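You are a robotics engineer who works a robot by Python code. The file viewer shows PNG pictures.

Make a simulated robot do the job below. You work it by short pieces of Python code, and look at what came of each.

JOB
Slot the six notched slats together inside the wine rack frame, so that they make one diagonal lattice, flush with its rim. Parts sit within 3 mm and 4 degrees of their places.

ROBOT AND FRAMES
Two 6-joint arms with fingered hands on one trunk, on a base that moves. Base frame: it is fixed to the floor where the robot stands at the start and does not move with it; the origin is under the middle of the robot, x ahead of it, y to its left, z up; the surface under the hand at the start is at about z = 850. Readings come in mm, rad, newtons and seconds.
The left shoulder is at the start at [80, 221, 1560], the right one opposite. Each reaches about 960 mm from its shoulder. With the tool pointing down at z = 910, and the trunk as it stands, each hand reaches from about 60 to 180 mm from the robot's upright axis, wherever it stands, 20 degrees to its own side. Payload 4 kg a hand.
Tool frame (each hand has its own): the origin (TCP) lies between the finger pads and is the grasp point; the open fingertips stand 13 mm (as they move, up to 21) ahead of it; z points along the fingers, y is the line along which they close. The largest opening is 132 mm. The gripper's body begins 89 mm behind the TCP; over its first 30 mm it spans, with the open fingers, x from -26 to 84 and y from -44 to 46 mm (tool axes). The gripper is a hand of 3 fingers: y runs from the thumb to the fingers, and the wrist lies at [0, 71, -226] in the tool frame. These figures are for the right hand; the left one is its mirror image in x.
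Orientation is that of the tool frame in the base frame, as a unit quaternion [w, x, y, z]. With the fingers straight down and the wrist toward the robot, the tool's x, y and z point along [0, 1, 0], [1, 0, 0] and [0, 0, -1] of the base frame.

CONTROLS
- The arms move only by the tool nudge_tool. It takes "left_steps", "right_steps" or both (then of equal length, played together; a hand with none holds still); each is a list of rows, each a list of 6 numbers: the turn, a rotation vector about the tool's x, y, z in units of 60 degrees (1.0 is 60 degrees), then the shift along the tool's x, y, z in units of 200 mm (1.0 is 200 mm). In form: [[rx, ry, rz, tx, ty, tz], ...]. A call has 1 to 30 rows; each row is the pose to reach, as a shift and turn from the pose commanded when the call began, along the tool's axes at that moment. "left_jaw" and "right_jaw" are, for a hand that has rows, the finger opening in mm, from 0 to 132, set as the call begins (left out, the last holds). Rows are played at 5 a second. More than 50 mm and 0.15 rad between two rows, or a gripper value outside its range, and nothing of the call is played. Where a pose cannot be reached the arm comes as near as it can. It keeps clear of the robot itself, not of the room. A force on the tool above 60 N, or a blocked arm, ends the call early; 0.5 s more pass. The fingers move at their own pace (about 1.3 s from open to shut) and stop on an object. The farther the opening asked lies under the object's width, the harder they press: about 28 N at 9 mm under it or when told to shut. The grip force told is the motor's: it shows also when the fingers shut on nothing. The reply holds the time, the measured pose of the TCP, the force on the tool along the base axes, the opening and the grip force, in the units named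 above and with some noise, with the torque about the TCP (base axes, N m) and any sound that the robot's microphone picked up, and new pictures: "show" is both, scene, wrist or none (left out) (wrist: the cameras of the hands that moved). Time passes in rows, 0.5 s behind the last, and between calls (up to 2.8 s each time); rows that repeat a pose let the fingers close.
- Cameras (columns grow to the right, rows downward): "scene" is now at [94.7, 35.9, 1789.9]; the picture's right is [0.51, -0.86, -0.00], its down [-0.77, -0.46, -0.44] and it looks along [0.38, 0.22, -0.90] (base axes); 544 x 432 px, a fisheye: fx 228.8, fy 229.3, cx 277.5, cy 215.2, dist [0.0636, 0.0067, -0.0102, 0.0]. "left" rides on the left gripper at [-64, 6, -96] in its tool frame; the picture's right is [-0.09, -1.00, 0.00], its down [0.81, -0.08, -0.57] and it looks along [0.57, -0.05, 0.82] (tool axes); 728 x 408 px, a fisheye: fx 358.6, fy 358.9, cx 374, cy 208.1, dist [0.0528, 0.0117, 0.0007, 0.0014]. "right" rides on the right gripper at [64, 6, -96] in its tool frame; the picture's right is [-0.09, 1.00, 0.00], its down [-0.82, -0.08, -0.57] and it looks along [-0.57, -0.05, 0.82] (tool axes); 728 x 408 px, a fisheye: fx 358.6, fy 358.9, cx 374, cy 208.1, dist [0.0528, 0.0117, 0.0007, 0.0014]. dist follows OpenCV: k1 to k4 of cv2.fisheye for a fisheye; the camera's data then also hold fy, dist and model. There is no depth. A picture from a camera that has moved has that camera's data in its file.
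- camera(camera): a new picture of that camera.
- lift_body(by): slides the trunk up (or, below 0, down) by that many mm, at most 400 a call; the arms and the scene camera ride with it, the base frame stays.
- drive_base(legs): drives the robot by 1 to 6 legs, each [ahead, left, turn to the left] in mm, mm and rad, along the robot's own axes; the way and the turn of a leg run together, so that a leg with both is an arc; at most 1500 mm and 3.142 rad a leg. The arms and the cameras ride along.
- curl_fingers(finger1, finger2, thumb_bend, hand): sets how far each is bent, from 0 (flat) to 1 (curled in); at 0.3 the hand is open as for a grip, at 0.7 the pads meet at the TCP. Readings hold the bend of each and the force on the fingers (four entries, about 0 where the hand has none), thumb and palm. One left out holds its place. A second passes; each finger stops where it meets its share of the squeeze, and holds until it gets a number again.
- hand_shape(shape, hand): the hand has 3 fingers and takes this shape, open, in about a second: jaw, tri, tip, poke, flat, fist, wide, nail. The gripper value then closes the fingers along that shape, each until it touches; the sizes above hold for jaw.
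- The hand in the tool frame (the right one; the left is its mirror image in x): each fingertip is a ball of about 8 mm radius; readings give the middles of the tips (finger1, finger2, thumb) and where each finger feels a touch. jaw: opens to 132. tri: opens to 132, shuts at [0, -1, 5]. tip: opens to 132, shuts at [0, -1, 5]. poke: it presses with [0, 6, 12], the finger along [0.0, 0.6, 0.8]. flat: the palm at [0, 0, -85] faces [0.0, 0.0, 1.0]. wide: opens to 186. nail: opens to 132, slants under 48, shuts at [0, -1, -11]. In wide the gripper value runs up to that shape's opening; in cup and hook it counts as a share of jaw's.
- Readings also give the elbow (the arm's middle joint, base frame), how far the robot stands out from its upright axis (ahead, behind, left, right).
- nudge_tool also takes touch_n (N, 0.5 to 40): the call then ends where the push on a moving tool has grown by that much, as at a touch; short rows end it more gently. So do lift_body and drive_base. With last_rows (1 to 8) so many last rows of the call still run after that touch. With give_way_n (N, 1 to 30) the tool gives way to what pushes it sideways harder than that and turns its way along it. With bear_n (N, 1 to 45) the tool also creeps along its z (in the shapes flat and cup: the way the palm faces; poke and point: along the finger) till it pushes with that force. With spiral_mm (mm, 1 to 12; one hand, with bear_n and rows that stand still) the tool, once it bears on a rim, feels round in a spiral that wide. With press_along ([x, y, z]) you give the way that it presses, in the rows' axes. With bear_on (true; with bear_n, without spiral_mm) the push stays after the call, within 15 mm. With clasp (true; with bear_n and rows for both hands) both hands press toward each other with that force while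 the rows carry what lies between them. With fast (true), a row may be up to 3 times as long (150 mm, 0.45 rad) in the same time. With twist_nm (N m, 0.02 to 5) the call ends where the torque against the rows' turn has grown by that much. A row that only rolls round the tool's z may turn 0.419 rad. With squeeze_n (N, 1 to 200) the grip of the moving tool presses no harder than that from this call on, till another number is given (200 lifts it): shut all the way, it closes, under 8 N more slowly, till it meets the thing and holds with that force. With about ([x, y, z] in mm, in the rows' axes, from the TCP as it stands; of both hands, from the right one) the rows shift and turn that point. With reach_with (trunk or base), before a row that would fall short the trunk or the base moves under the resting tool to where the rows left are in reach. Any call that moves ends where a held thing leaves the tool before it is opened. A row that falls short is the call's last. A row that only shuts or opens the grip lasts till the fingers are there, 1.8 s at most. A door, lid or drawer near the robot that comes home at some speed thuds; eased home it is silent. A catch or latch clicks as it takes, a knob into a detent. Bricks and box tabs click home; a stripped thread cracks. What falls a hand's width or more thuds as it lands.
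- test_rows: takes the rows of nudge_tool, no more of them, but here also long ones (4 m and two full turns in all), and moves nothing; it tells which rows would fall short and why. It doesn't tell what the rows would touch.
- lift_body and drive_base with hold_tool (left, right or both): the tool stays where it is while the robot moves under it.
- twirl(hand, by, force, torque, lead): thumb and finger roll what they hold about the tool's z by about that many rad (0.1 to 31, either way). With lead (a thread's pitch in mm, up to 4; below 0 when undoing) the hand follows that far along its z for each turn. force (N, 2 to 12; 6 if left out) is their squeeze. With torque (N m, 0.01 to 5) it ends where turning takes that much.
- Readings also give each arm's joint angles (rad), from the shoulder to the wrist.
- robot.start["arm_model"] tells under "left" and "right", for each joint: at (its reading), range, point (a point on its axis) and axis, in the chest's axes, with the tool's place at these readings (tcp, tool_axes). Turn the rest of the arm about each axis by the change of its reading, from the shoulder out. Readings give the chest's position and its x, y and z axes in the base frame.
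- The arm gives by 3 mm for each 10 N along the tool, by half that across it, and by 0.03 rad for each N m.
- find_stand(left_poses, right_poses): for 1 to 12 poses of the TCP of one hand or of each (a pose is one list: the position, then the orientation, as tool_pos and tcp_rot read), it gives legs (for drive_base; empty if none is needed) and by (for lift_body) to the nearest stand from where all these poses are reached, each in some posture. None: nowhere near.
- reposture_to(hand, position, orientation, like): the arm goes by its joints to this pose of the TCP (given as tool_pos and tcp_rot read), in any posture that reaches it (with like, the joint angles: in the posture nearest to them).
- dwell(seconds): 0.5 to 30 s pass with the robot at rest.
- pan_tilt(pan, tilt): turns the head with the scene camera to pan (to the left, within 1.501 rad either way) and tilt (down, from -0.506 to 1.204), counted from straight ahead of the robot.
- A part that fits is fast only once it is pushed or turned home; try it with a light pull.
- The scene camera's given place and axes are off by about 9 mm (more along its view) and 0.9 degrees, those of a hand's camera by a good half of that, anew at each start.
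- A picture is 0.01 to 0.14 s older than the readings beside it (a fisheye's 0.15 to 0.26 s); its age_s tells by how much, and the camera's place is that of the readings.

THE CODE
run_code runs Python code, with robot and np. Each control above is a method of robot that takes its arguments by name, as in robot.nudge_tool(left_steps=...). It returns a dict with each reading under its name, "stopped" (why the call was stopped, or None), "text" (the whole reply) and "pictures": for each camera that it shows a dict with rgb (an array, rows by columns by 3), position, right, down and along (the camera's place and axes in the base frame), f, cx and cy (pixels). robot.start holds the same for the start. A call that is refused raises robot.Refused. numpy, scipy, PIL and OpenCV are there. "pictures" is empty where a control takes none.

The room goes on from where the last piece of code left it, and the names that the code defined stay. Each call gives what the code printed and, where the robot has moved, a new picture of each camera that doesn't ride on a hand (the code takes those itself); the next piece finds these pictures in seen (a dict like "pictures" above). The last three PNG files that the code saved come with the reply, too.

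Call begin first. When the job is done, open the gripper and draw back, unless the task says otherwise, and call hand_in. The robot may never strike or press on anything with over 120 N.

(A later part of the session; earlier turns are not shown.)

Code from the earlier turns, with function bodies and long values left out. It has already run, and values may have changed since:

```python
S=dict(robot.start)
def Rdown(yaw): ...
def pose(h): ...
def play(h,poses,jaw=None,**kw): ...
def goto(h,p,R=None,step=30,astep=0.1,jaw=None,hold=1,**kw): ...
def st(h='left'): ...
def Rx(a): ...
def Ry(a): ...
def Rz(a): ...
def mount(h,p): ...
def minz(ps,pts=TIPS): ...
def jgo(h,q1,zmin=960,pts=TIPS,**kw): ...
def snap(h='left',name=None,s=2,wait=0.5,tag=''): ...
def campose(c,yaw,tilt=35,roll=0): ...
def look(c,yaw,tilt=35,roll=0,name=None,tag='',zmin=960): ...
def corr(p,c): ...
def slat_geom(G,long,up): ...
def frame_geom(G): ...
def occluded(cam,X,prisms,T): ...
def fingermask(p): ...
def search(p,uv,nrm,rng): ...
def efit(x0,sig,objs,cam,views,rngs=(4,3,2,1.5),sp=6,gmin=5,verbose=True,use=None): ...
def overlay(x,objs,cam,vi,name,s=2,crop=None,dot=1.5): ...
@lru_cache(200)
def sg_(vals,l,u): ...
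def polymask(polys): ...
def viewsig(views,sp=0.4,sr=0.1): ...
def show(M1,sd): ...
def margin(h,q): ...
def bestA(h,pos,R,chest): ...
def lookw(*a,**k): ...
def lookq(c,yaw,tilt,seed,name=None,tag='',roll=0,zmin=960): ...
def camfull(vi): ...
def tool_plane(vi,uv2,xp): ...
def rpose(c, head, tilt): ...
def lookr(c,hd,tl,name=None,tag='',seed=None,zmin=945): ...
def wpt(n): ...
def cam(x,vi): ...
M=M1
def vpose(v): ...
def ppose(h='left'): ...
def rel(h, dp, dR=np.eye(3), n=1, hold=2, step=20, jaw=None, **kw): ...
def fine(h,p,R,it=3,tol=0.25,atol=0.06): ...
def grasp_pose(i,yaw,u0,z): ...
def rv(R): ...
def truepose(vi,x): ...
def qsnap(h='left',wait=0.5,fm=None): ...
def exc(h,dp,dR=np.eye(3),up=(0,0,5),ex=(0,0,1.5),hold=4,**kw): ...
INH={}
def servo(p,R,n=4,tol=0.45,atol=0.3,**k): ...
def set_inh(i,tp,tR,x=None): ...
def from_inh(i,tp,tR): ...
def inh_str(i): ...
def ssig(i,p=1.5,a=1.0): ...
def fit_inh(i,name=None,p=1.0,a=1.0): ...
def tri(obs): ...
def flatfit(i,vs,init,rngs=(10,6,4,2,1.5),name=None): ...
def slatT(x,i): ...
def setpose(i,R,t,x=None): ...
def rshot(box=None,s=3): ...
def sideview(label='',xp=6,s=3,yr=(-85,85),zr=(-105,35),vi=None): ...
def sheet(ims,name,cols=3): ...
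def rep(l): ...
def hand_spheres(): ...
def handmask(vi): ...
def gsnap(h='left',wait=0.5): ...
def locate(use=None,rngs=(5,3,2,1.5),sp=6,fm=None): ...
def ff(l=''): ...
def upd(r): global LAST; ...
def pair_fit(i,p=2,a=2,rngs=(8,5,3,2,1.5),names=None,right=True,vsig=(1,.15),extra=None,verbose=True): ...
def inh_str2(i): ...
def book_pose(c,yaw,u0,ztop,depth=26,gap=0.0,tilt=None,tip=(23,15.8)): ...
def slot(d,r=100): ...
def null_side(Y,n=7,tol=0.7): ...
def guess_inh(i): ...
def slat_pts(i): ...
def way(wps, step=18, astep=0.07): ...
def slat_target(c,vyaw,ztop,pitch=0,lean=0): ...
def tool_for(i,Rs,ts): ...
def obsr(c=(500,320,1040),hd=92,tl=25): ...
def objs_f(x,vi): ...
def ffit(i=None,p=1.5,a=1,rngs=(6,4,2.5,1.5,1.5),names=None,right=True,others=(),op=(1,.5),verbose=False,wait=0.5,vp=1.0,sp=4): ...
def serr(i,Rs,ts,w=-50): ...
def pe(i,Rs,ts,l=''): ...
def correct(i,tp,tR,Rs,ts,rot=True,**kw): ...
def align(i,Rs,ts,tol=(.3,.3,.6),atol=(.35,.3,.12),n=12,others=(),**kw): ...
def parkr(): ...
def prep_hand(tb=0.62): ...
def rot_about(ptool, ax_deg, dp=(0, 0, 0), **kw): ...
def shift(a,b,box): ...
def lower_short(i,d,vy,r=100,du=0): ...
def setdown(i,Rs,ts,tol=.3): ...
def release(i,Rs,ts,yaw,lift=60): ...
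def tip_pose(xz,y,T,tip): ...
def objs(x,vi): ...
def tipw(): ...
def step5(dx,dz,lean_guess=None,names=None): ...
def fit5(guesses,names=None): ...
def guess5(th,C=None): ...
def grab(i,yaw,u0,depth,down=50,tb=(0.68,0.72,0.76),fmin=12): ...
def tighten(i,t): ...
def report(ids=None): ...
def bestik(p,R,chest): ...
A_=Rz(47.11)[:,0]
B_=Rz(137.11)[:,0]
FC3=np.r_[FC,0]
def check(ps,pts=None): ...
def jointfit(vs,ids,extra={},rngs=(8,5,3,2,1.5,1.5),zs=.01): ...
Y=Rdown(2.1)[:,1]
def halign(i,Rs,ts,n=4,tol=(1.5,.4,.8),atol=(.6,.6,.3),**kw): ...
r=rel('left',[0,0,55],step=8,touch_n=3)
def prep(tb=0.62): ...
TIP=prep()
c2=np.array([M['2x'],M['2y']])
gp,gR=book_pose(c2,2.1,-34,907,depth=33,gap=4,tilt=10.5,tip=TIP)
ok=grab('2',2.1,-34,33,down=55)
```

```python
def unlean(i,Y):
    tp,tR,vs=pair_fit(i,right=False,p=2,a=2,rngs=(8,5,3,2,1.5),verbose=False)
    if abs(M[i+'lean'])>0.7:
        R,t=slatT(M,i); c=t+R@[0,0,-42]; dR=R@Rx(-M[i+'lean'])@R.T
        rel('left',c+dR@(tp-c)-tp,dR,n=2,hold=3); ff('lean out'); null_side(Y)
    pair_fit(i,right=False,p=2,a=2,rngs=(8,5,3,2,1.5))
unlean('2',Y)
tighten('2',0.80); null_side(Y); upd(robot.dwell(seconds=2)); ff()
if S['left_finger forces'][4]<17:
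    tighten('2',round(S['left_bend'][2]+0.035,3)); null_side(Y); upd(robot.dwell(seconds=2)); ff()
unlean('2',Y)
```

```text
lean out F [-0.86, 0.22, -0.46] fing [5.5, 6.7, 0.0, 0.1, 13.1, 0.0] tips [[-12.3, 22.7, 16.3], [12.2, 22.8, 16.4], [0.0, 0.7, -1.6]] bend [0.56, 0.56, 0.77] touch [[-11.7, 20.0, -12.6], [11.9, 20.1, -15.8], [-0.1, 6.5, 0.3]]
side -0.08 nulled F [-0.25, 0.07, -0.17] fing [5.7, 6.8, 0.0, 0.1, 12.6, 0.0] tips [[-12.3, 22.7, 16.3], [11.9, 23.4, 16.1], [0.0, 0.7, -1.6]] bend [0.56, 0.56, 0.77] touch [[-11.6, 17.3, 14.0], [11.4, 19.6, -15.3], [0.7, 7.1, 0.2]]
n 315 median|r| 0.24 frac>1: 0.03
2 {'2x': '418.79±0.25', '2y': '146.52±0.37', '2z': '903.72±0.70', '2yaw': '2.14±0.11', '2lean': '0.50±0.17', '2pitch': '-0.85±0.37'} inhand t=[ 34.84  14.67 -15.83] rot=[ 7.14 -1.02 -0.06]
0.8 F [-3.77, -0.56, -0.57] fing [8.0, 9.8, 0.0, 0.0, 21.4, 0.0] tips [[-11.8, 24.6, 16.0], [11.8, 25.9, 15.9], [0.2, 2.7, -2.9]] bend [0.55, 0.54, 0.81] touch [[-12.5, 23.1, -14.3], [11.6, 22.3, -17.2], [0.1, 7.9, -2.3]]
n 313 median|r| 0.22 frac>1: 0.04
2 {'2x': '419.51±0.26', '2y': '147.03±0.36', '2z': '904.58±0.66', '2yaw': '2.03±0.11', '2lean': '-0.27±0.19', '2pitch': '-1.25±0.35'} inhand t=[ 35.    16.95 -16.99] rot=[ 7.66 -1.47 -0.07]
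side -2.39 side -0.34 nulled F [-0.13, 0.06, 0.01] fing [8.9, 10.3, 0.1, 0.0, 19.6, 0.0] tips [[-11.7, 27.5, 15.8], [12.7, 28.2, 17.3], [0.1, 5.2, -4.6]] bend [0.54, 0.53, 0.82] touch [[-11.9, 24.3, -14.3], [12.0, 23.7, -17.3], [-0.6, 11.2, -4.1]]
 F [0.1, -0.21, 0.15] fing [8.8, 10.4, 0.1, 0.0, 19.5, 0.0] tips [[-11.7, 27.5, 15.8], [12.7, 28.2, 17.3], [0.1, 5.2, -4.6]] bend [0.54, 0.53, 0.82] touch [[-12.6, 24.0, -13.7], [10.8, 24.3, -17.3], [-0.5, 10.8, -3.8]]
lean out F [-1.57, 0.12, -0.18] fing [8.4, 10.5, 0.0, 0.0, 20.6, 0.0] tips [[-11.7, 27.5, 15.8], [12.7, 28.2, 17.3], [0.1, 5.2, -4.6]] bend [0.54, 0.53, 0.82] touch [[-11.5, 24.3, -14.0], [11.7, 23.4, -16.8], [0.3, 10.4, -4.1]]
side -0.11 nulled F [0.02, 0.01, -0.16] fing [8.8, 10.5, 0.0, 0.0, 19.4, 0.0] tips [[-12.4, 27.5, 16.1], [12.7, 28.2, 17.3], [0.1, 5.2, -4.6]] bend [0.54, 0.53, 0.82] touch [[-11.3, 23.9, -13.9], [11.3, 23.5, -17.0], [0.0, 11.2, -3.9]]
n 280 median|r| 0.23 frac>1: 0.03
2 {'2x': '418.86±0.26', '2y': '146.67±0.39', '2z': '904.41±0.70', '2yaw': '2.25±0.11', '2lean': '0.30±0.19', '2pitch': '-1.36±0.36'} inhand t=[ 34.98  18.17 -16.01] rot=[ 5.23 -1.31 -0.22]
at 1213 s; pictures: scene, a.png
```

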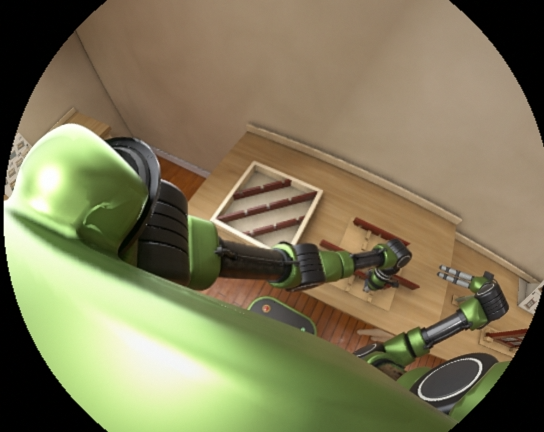

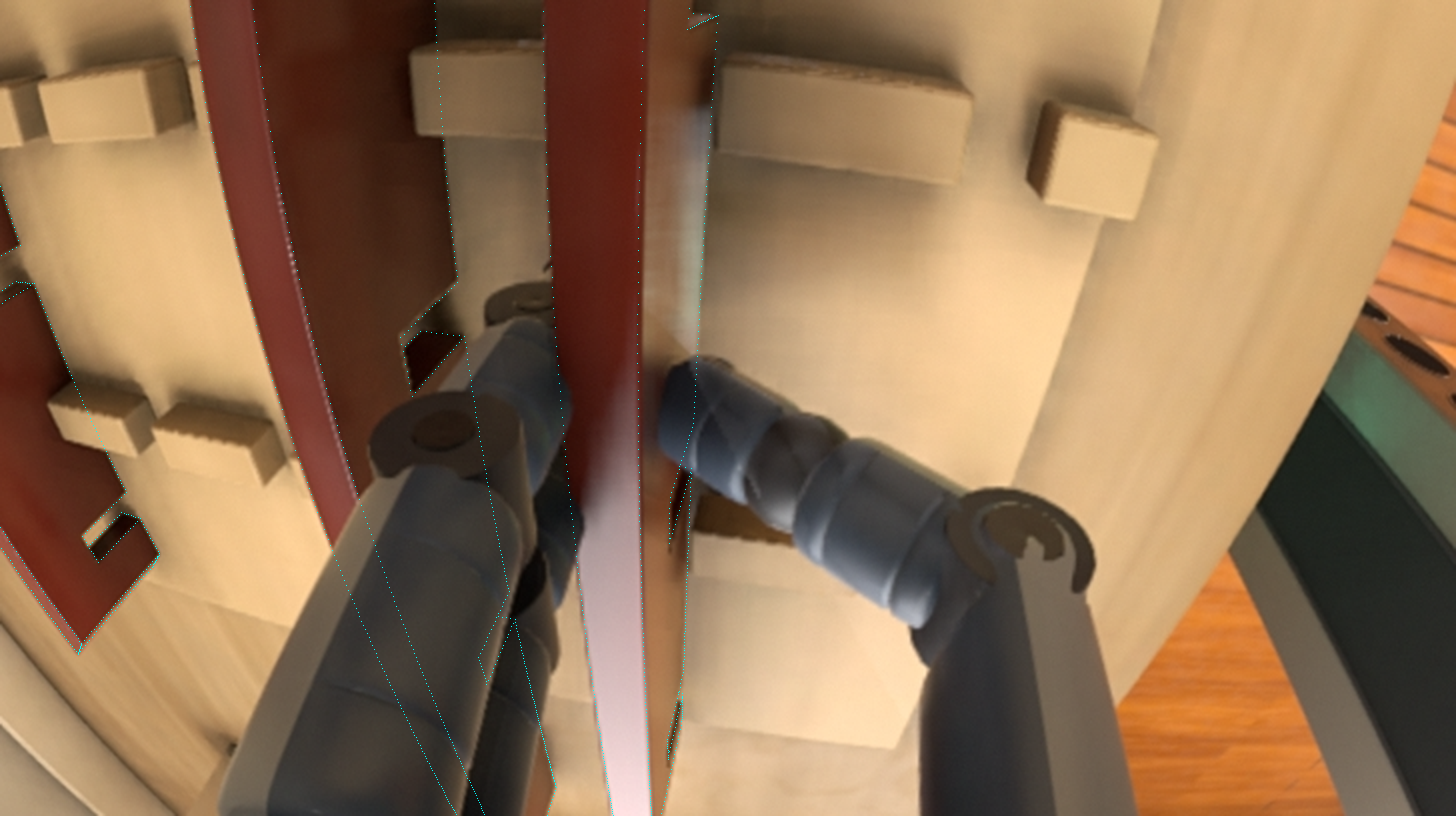

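```python
r=rel('left',[0,0,22],step=3,touch_n=4); print(r['stopped']); ff('lift')
pair_fit('2',right=False,p=2,a=2,rngs=(8,5,3,2,1.5))
if S['left_finger forces'][4]>16 and abs(rv(INH['2'][0])[1])<4:
    r=upd(robot.lift_body(by=62)); print(r['stopped'],S['chest position'],S['trunk travel left (down, up)']); ff()
    pair_fit('2',right=False,p=2,a=2,rngs=(8,5,3,2,1.5),names=['a.png'])
st('left')
Rs,ts=slat_target(slot(137),317.11,990); pT,RT=tool_for('2',Rs,ts); print(pT,rv(Rdown(317.11).T@RT))
p,R=pose('left')
ps=way([(p+[0,20,15],362,12),((410,300,1000),350,24),((400,480,1000),330,24),(pT+[0,0,15],317.1,12)])
check(ps,slat_pts('2'))
```

```text
None
lift F [0.07, -0.22, -0.89] fing [9.0, 10.3, 0.0, 0.0, 19.4, 0.0] tips [[-12.4, 27.5, 16.1], [12.7, 28.2, 17.3], [0.1, 5.2, -4.6]] bend [0.54, 0.53, 0.82] touch [[-11.4, 23.5, -15.2], [10.0, 24.6, -16.5], [0.1, 11.5, -3.9]]
n 330 median|r| 0.21 frac>1: 0.03
2 {'2x': '417.76±0.26', '2y': '146.47±0.38', '2z': '926.14±0.72', '2yaw': '2.54±0.11', '2lean': '0.43±0.19', '2pitch': '-1.91±0.34'} inhand t=[ 35.11  17.99 -16.11] rot=[ 5.13 -1.77 -0.48]
left t=1217 pos [401.5 110.9 909.9] yaw 2.20 z [ 0.095  0.    -0.996] F [-1.1, -0.2, -1.6] T [-0.01, 0.03, -0.02] open 17.9 grip 19.4 q [-0.85  0.54  0.    0.92  0.48 -1.83  0.92]
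[386.301 674.24  971.257] [-5.126  1.772  0.476]
ik worst 43.3 margin 0.00 q end [ 0.38 -0.09  0.    1.97 -0.49 -2.01 -1.32] minz 904 x range 323..522
at 1217 s; pictures: scene
```

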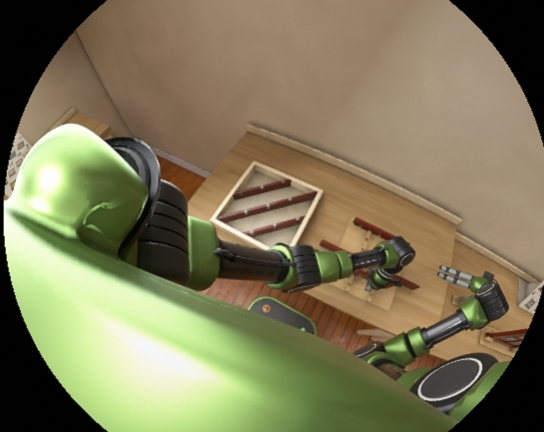

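```python
r=upd(robot.lift_body(by=62)); print(r['stopped'],S['chest position'],S['trunk travel left (down, up)']); ff()
pair_fit('2',right=False,p=2,a=2,rngs=(8,5,3,2,1.5),names=['a.png'])
st('left')
p,R=pose('left')
ps=way([(p+[0,20,10],362,10),((410,300,990),350,24),((395,480,990),330,24),(pT+[0,0,10],317.1,10)])
check(ps,slat_pts('2'))
```

```text
None [3.3, 312.2, 1582.6] [-836.0, 4.0]
 F [-0.24, -0.18, -1.23] fing [8.9, 10.4, 0.0, 0.1, 19.4, 0.1] tips [[-12.4, 27.5, 16.1], [12.7, 28.2, 17.3], [0.1, 5.2, -4.6]] bend [0.54, 0.53, 0.82] touch [[-12.5, 24.7, -15.4], [10.3, 23.9, -17.0], [0.2, 10.4, -3.3]]
n 366 median|r| 0.19 frac>1: 0.02
2 {'2x': '417.35±0.28', '2y': '145.13±0.49', '2z': '989.29±0.76', '2yaw': '2.63±0.11', '2lean': '0.52±0.19', '2pitch': '-1.58±0.35'} inhand t=[ 34.7   17.89 -16.91] rot=[ 4.97 -1.46 -0.49]
left t=1219 pos [403.1 111.8 970.8] yaw 2.20 z [ 0.095  0.    -0.996] F [0.0, -0.2, -1.1] T [-0.1, 0.05, -0.04] open 17.9 grip 19.8 q [-0.85  0.54  0.    0.92  0.48 -1.83  0.92]
ik worst 1.0 margin 0.00 q end [ 0.35 -0.08  0.    1.79 -0.49 -1.92 -1.22] minz 947 x range 323..521
at 1219 s; pictures: scene, a.png
```

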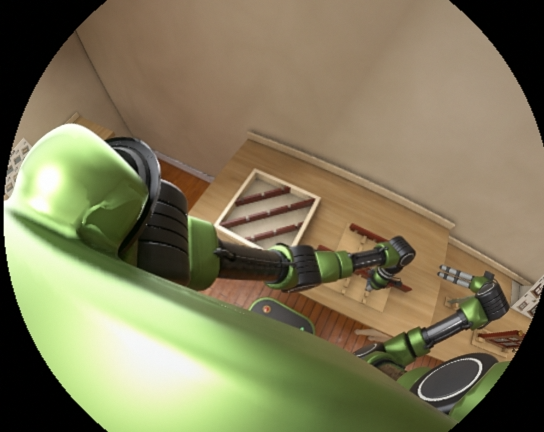

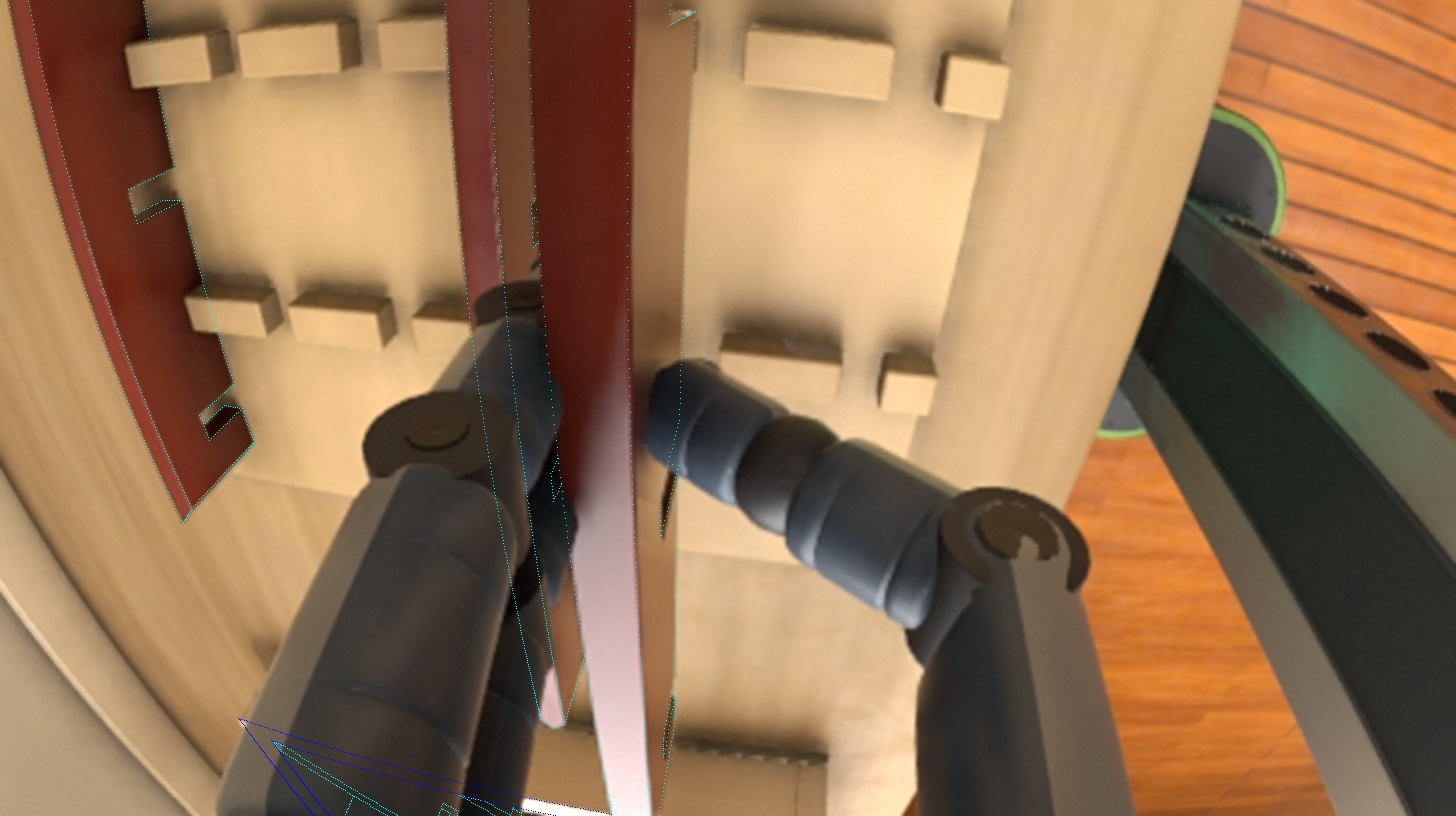

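```python
ps=way([(p+[0,25,8],362,13),((410,290,980),345,28),((395,480,980),325,28),(pT+[0,0,5],317.1,12)],step=14)
if check(ps,slat_pts('2')):
    r=play('left',ps+[ps[-1]]); print(r['stopped']); ff(); st('left')
    obsr((500,320,1050),92,24); st('right')
    tp,tR,vs=ffit('2',p=3,a=2,rngs=(10,6,4,2.5,1.5,1.5),names=['a.png','b.png']); pe('2',Rs,ts); print(inh_str2('2'))
```

```text
ik worst 0.0 margin 0.08 q end [ 0.37 -0.09  0.    1.78 -0.46 -1.89 -1.22] minz 943 x range 322..522
None
 F [0.01, 0.16, -0.7] fing [9.2, 10.3, 0.1, 0.0, 19.6, 0.0] tips [[-12.4, 27.5, 16.1], [12.7, 28.2, 17.3], [0.2, 4.4, -4.9]] bend [0.54, 0.53, 0.82] touch [[-12.8, 24.1, -15.2], [10.2, 23.5, -17.8], [0.5, 11.1, -4.1]]
left t=1230 pos [387.4 672.6 974.1] yaw -43.03 z [ 0.15  -0.145 -0.978] F [0.8, 0.5, -0.8] T [-0.04, -0.01, -0.01] open 18.0 grip 19.9 q [ 0.37 -0.1   0.    1.79 -0.46 -1.89 -1.22]
2.777465217900542e-13
right t=1236 pos [507.  417.  987.6] yaw -178.06 z [-0.016  0.405 -0.914] F [0.8, 0.2, -0.5] T [0.0, 0.0, -0.02] open 186.2 grip 0.0 q [-0.57  0.12  0.    1.5  -0.08 -0.83 -2.42]
 2 du -0.13 dv 5.35 dz 6.36 | lean 7.43 pitch -2.03 yaw 0.47
inhand t=[ 34.89  17.67 -18.73] rot=[ 4.56 -1.7  -0.76]
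at 1236 s; pictures: scene, a.png, b.png
```

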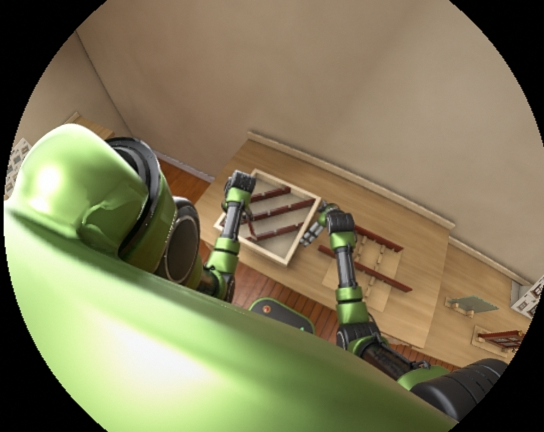

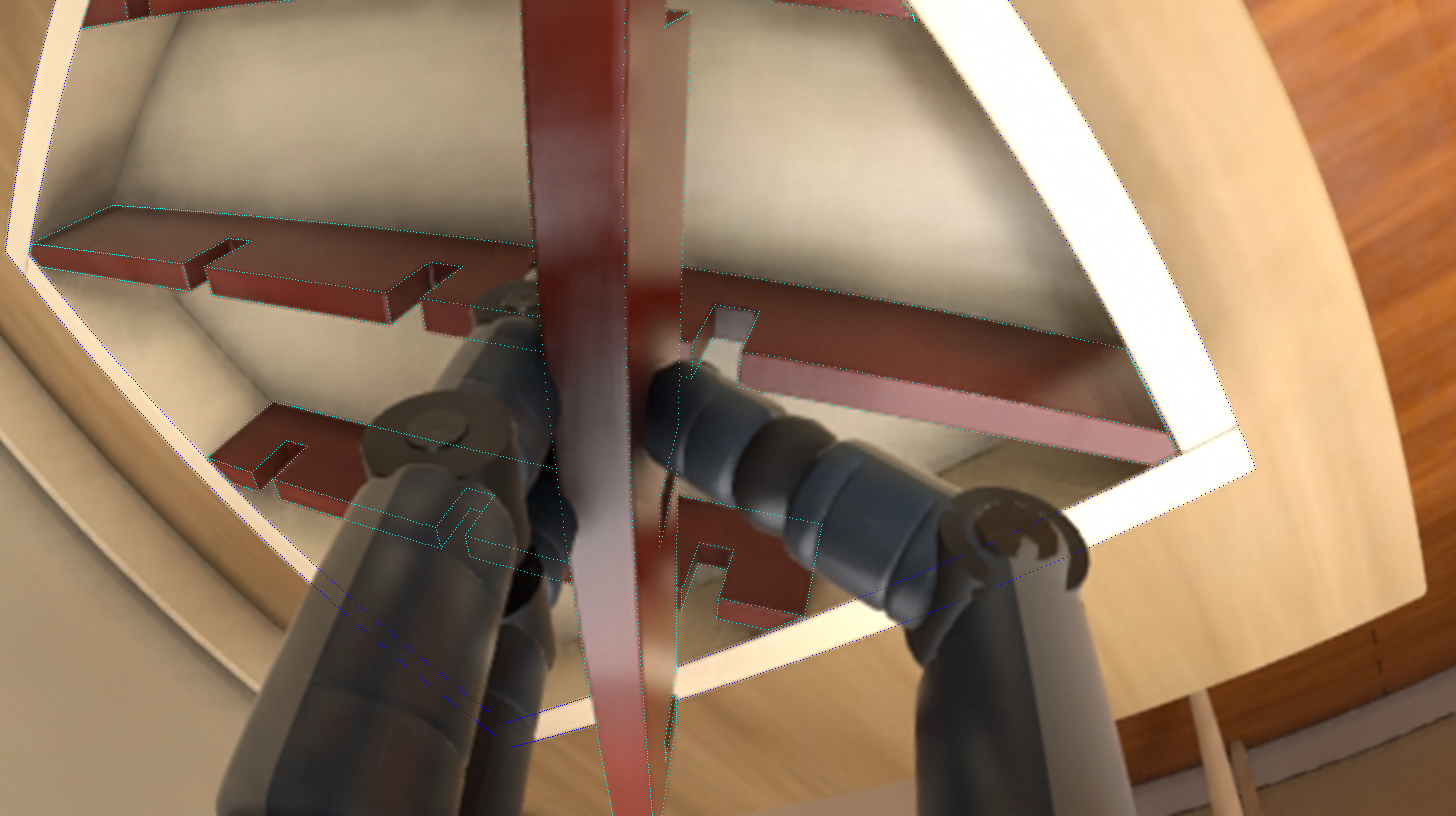

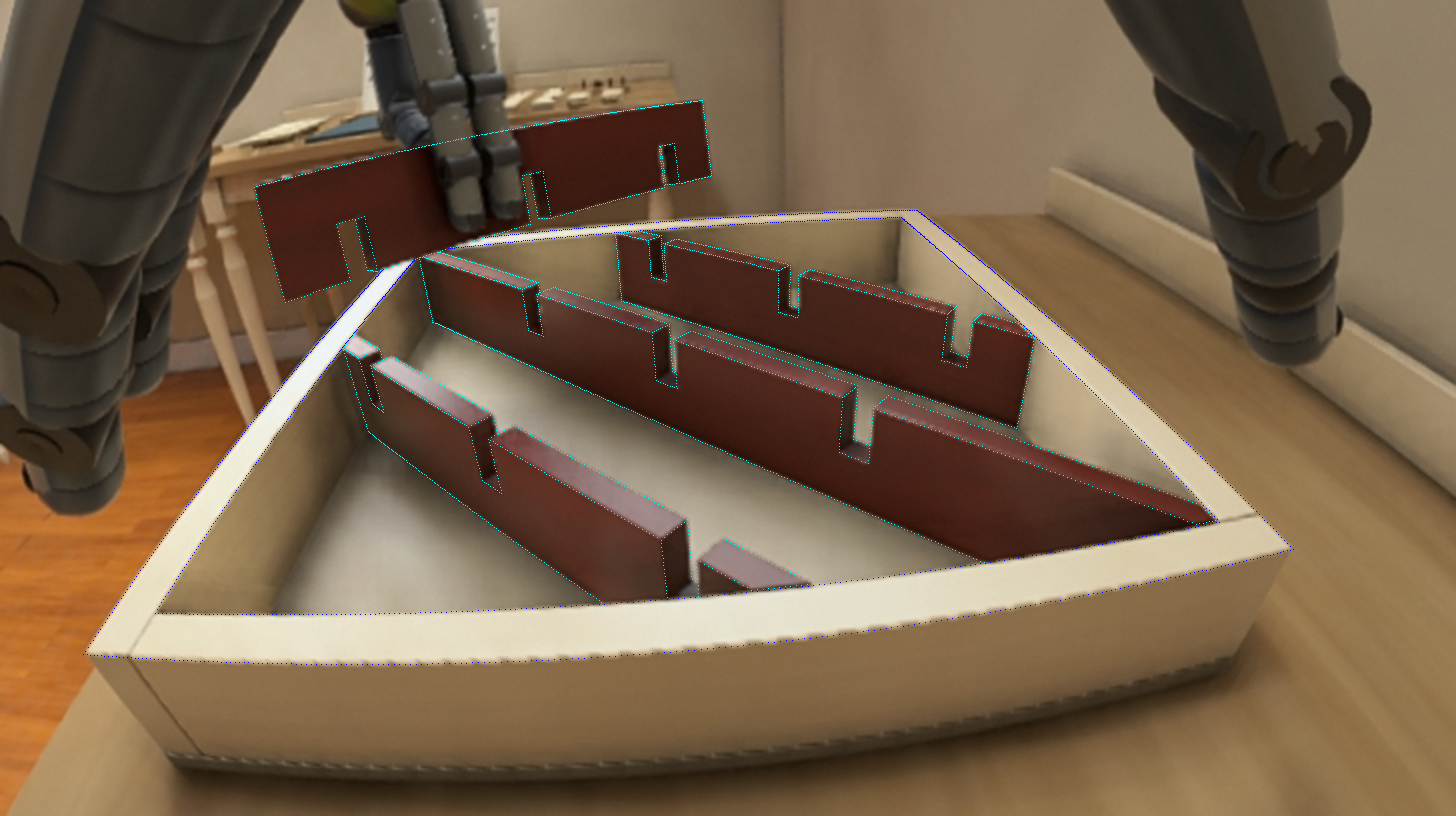

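```python
def notch_line(b,x=None):
    x=M if x is None else x; P=[]
    for j,a0 in (('1',-100),('5',0),('4',100)):
        R,t=slatT(x,j); u=R[:,0]*np.sign(R[:,0]@B_); e=t+u*b-FC3; P.append((e@A_-a0,e@B_-b))
    P=np.array(P); return P
def up_target(b,vy,z,pitch=0):
    P=notch_line(b); da=(P[:,0].max()+P[:,0].min())/2; db=(P[:,1].max()+P[:,1].min())/2
    return slat_target((FC3+A_*da+B_*(b+db))[:2],vy,z,pitch)
print(np.round(notch_line(100),2))
align('2',*up_target(100,317.11,974),tol=(1,1,1.5),atol=(.45,.35,.25),n=5,touch_n=2); st('left')
ok=align('2',*up_target(100,317.11,961.5),tol=(.3,.3,1.0),atol=(.45,.35,.13),n=8,touch_n=2); print(ok)
ffit('2',names=['a.png','b.png']); pe('2',*up_target(100,317.11,961.5)); print(inh_str2('2'))
```

```text
[[-0.33 -0.32]
 [-0.3   0.02]
 [-0.74 -0.18]]
al 2 du -0.62 dv 5.22 dz 22.37 | lean 7.43 pitch -2.04 yaw 0.47
al 2 du 1.63 dv 0.46 dz 0.48 | lean 0.27 pitch 0.06 yaw -0.07
al 2 du -0.19 dv -0.25 dz 0.38 | lean 0.26 pitch 0.03 yaw -0.04
left t=1241 pos [385.1 674.7 952.6] yaw -43.76 z [ 0.079 -0.032 -0.996] F [-0.6, 0.3, -1.5] T [-0.01, -0.01, -0.02] open 18.0 grip 19.2 q [ 0.28 -0.09  0.    1.7  -0.57 -1.88 -1.13]
al 2 du -0.16 dv -0.26 dz 12.89 | lean 0.26 pitch 0.04 yaw -0.04
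al 2 du -0.37 dv 0.54 dz -0.02 | lean 0.39 pitch -0.06 yaw -0.02
al 2 du 0.34 dv 0.13 dz -0.14 | lean 0.39 pitch -0.05 yaw -0.04
al 2 du 0.29 dv 0.11 dz -0.13 | lean 0.40 pitch -0.05 yaw -0.05
True
 2 du 0.31 dv 0.10 dz -0.14 | lean 0.40 pitch -0.06 yaw -0.04
inhand t=[ 34.98  17.48 -19.07] rot=[ 4.18 -1.86 -0.71]
at 1247 s; pictures: scene, a.png, b.png
```

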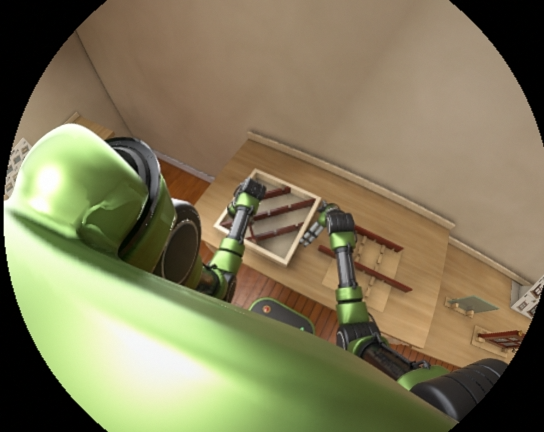

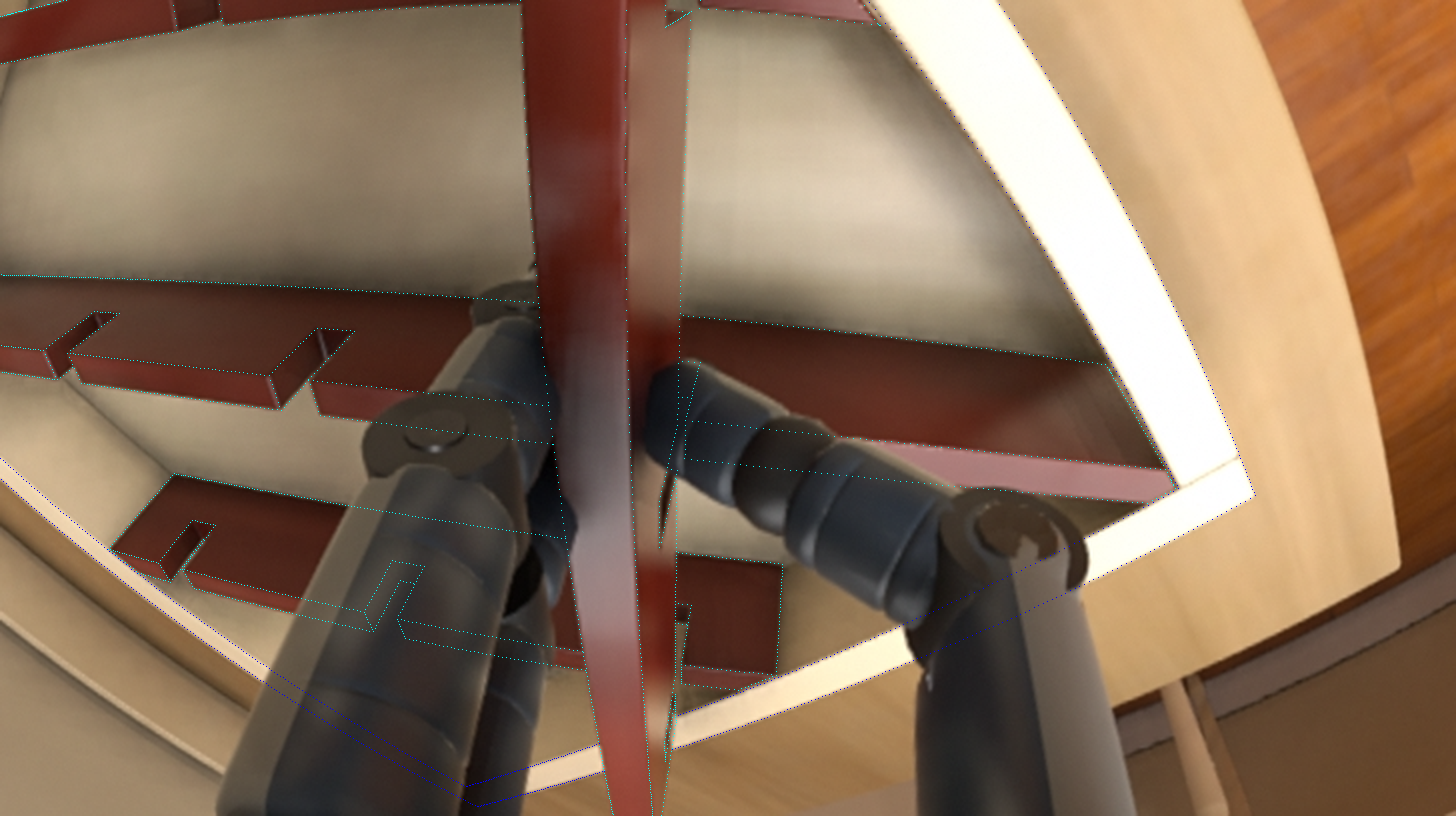

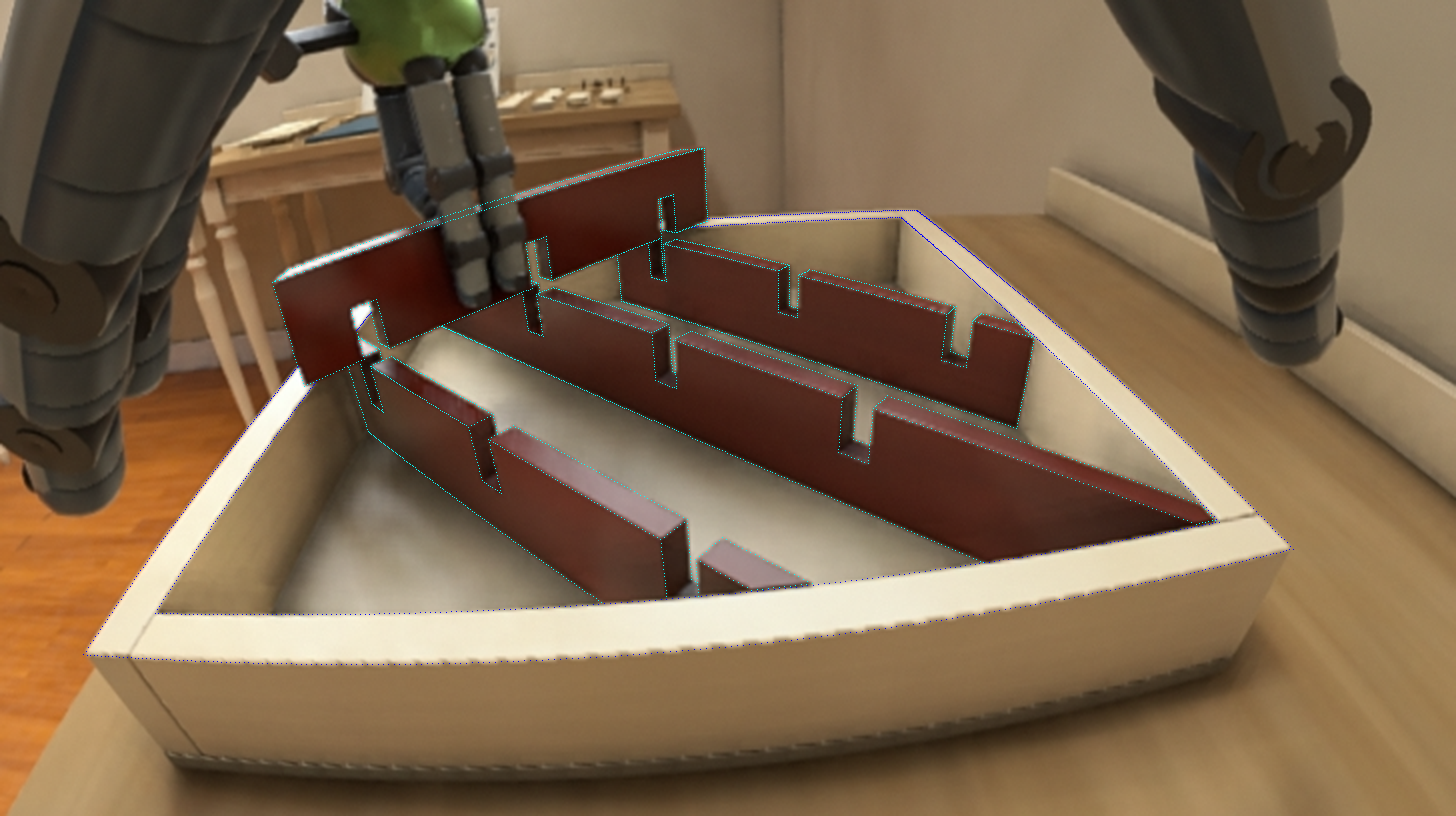

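```python
def stepdown(i,b,vy,zs,tn=2.5,step=1.5,others=()):
    for zt in zs:
        tp,tR,vs=ffit(i,others=others); Rs,ts=up_target(b,vy,zt); d,a=pe(i,Rs,ts)
        dd=np.where(np.abs(d)<.2,0,d)
        r=rel('left',Rs@(-dd),step=step,touch_n=tn); upd(robot.dwell(seconds=.8)); print(zt,r['stopped'],S['left_mean force'],S['left_torque'],S['left_finger forces'])
        if r['stopped'] or S['left_mean force'][2]>1.5: return False
    return True
ok=stepdown('2',100,317.11,(955,947,938))
ffit('2',names=['a.png','b.png']); pe('2',*up_target(100,317.11,933.5)); print(inh_str2('2'))
```

```text
2 du 0.27 dv 0.09 dz 6.34 | lean 0.44 pitch -0.04 yaw -0.07
955 None [0.07, 0.04, -1.01] [-0.03, 0.03, 0.01] [9.2, 10.5, 0.0, 0.1, 19.7, 0.1]
 2 du -0.50 dv -0.39 dz 7.88 | lean 0.39 pitch -0.09 yaw -0.01
947 None [-0.1, -0.26, -0.78] [-0.02, 0.04, 0.0] [9.2, 10.5, 0.0, 0.1, 19.7, 0.0]
 2 du -0.68 dv 0.56 dz 9.38 | lean 0.42 pitch -0.13 yaw -0.08
938 None [0.38, 0.07, -0.96] [0.0, 0.0, 0.01] [9.2, 10.4, 0.0, 0.1, 19.8, 0.0]
 2 du 0.56 dv -0.20 dz 4.62 | lean 0.43 pitch -0.13 yaw 0.24
inhand t=[ 34.88  17.47 -19.18] rot=[ 4.15 -1.9  -0.97]
at 1257 s; pictures: scene, a.png, b.png
```

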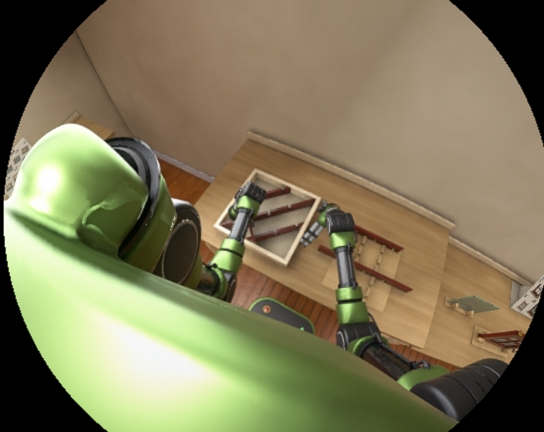

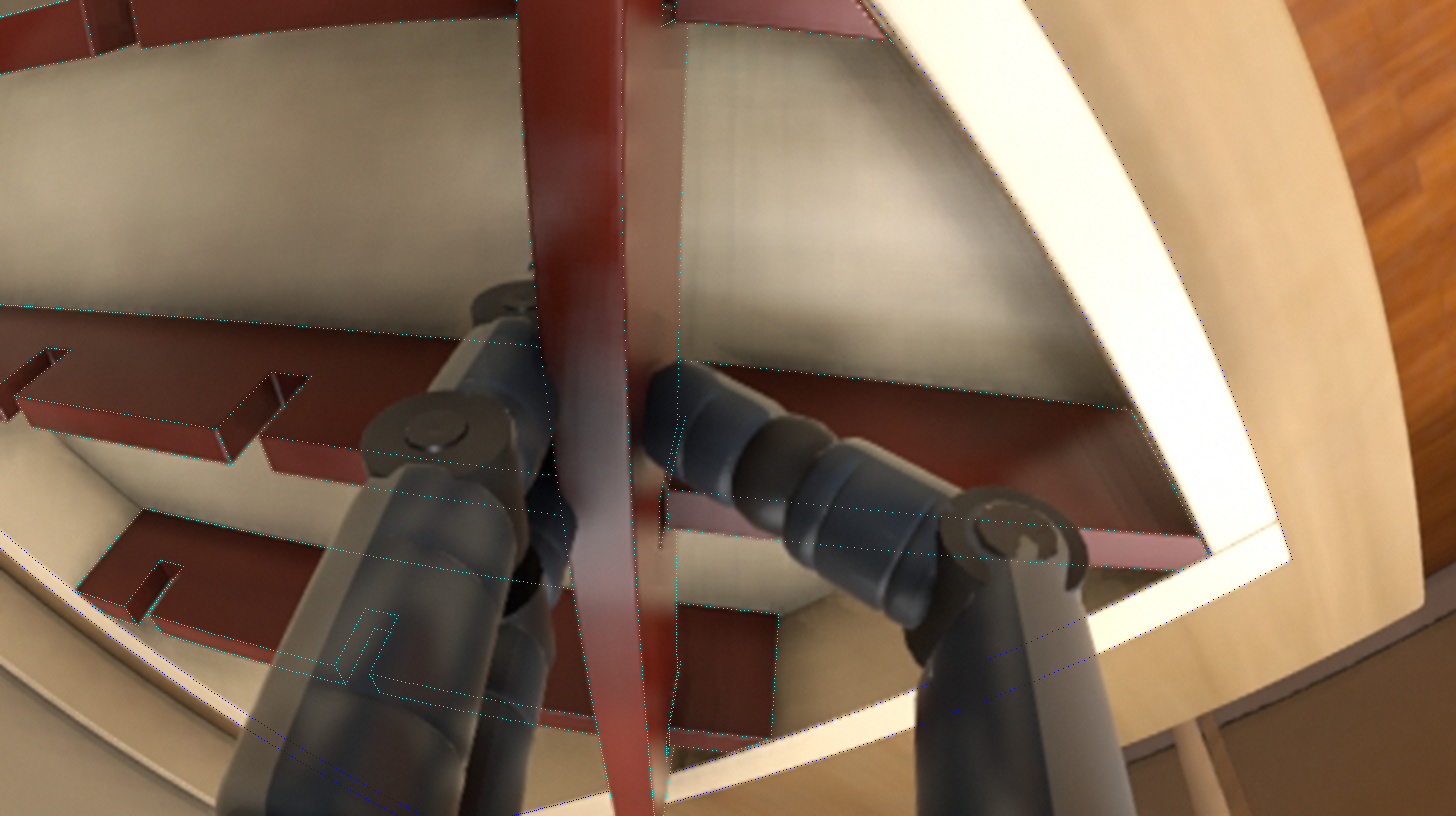

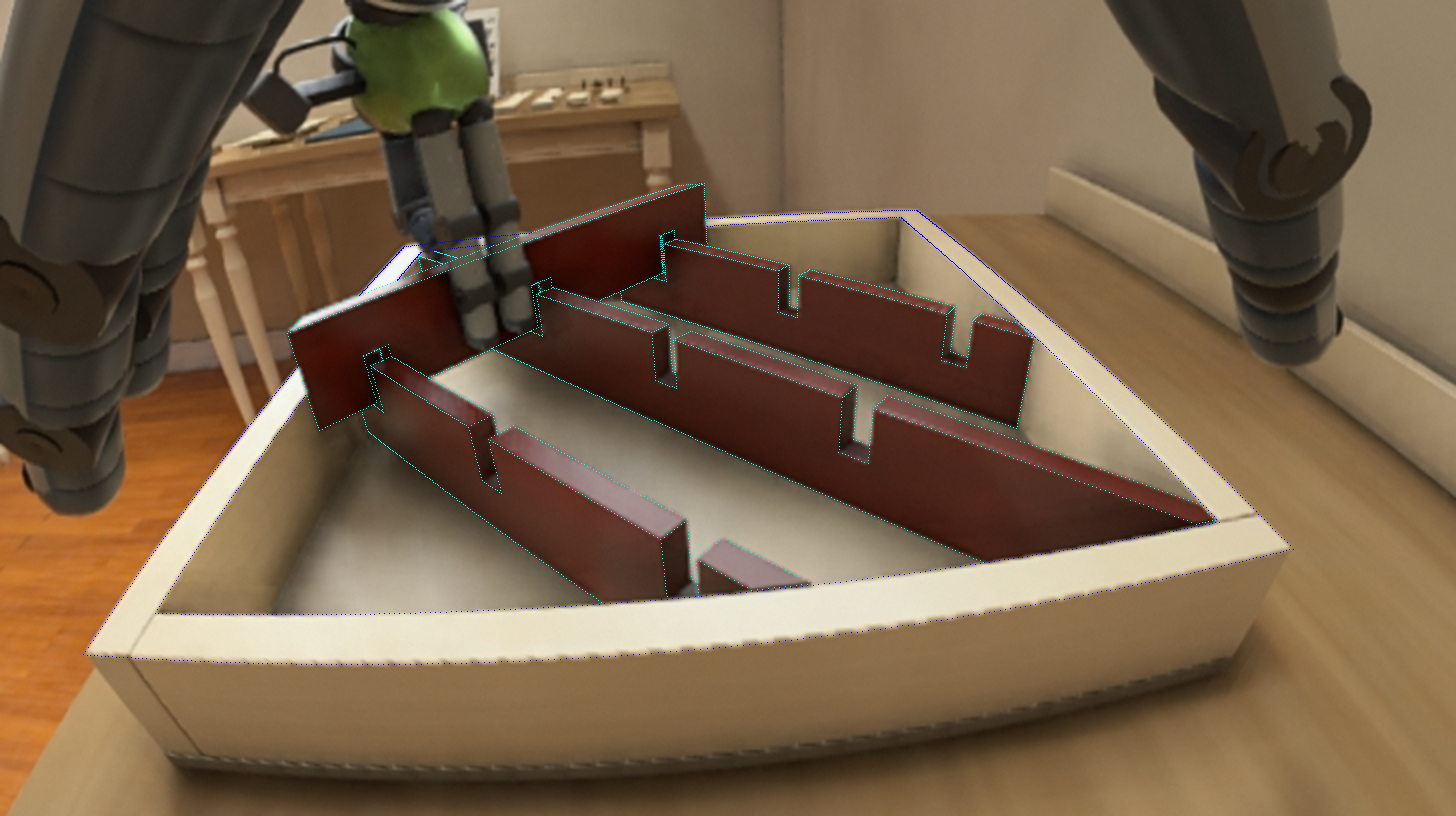

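```python
ok=align('2',*up_target(100,317.11,936),tol=(.25,.25,1.0),atol=(.7,.5,.3),n=6,touch_n=2.5); print(ok); ff()
r=rel('left',[0,0,-7],step=1,touch_n=2.5); print(r['stopped']); ff(); print(S['left_torque'])
ffit('2',names=['a.png','b.png']); pe('2',*up_target(100,317.11,933.5)); print(inh_str2('2'))
```

```text
al 2 du 0.56 dv -0.18 dz 2.13 | lean 0.44 pitch -0.12 yaw 0.23
al 2 du 0.33 dv -0.13 dz 0.08 | lean 0.43 pitch -0.12 yaw 0.13
al 2 du 0.41 dv -0.19 dz 0.10 | lean 0.42 pitch -0.14 yaw 0.15
al 2 du -0.62 dv 0.13 dz -0.06 | lean 0.44 pitch -0.16 yaw 0.08
al 2 du -0.64 dv 0.11 dz -0.07 | lean 0.44 pitch -0.16 yaw 0.08
al 2 du 0.72 dv 0.09 dz -0.32 | lean 0.45 pitch -0.12 yaw 0.10
al 2 du 0.69 dv 0.12 dz -0.27 | lean 0.48 pitch -0.13 yaw 0.06
False
 F [-0.15, 0.0, -1.05] fing [9.2, 10.5, 0.0, 0.1, 19.9, 0.1] tips [[-12.4, 27.5, 16.1], [12.7, 28.2, 17.3], [0.2, 6.0, -5.2]] bend [0.53, 0.53, 0.83] touch [[-12.6, 25.4, -15.8], [10.6, 23.9, -16.8], [-0.1, 12.2, -5.3]]
None
 F [-0.24, -0.17, -0.77] fing [9.3, 10.6, 0.0, 0.0, 19.9, 0.1] tips [[-12.4, 27.5, 16.1], [12.7, 28.2, 17.3], [0.2, 6.0, -5.2]] bend [0.53, 0.53, 0.83] touch [[-12.2, 25.4, -16.8], [10.6, 23.8, -16.7], [0.0, 11.7, -4.5]]
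[0.01, 0.01, 0.01]
 2 du -0.23 dv 0.08 dz -3.89 | lean 0.44 pitch -0.04 yaw 0.08
inhand t=[ 34.59  17.62 -19.3 ] rot=[ 4.13 -1.81 -0.8 ]
at 1271 s; pictures: scene, a.png, b.png
```

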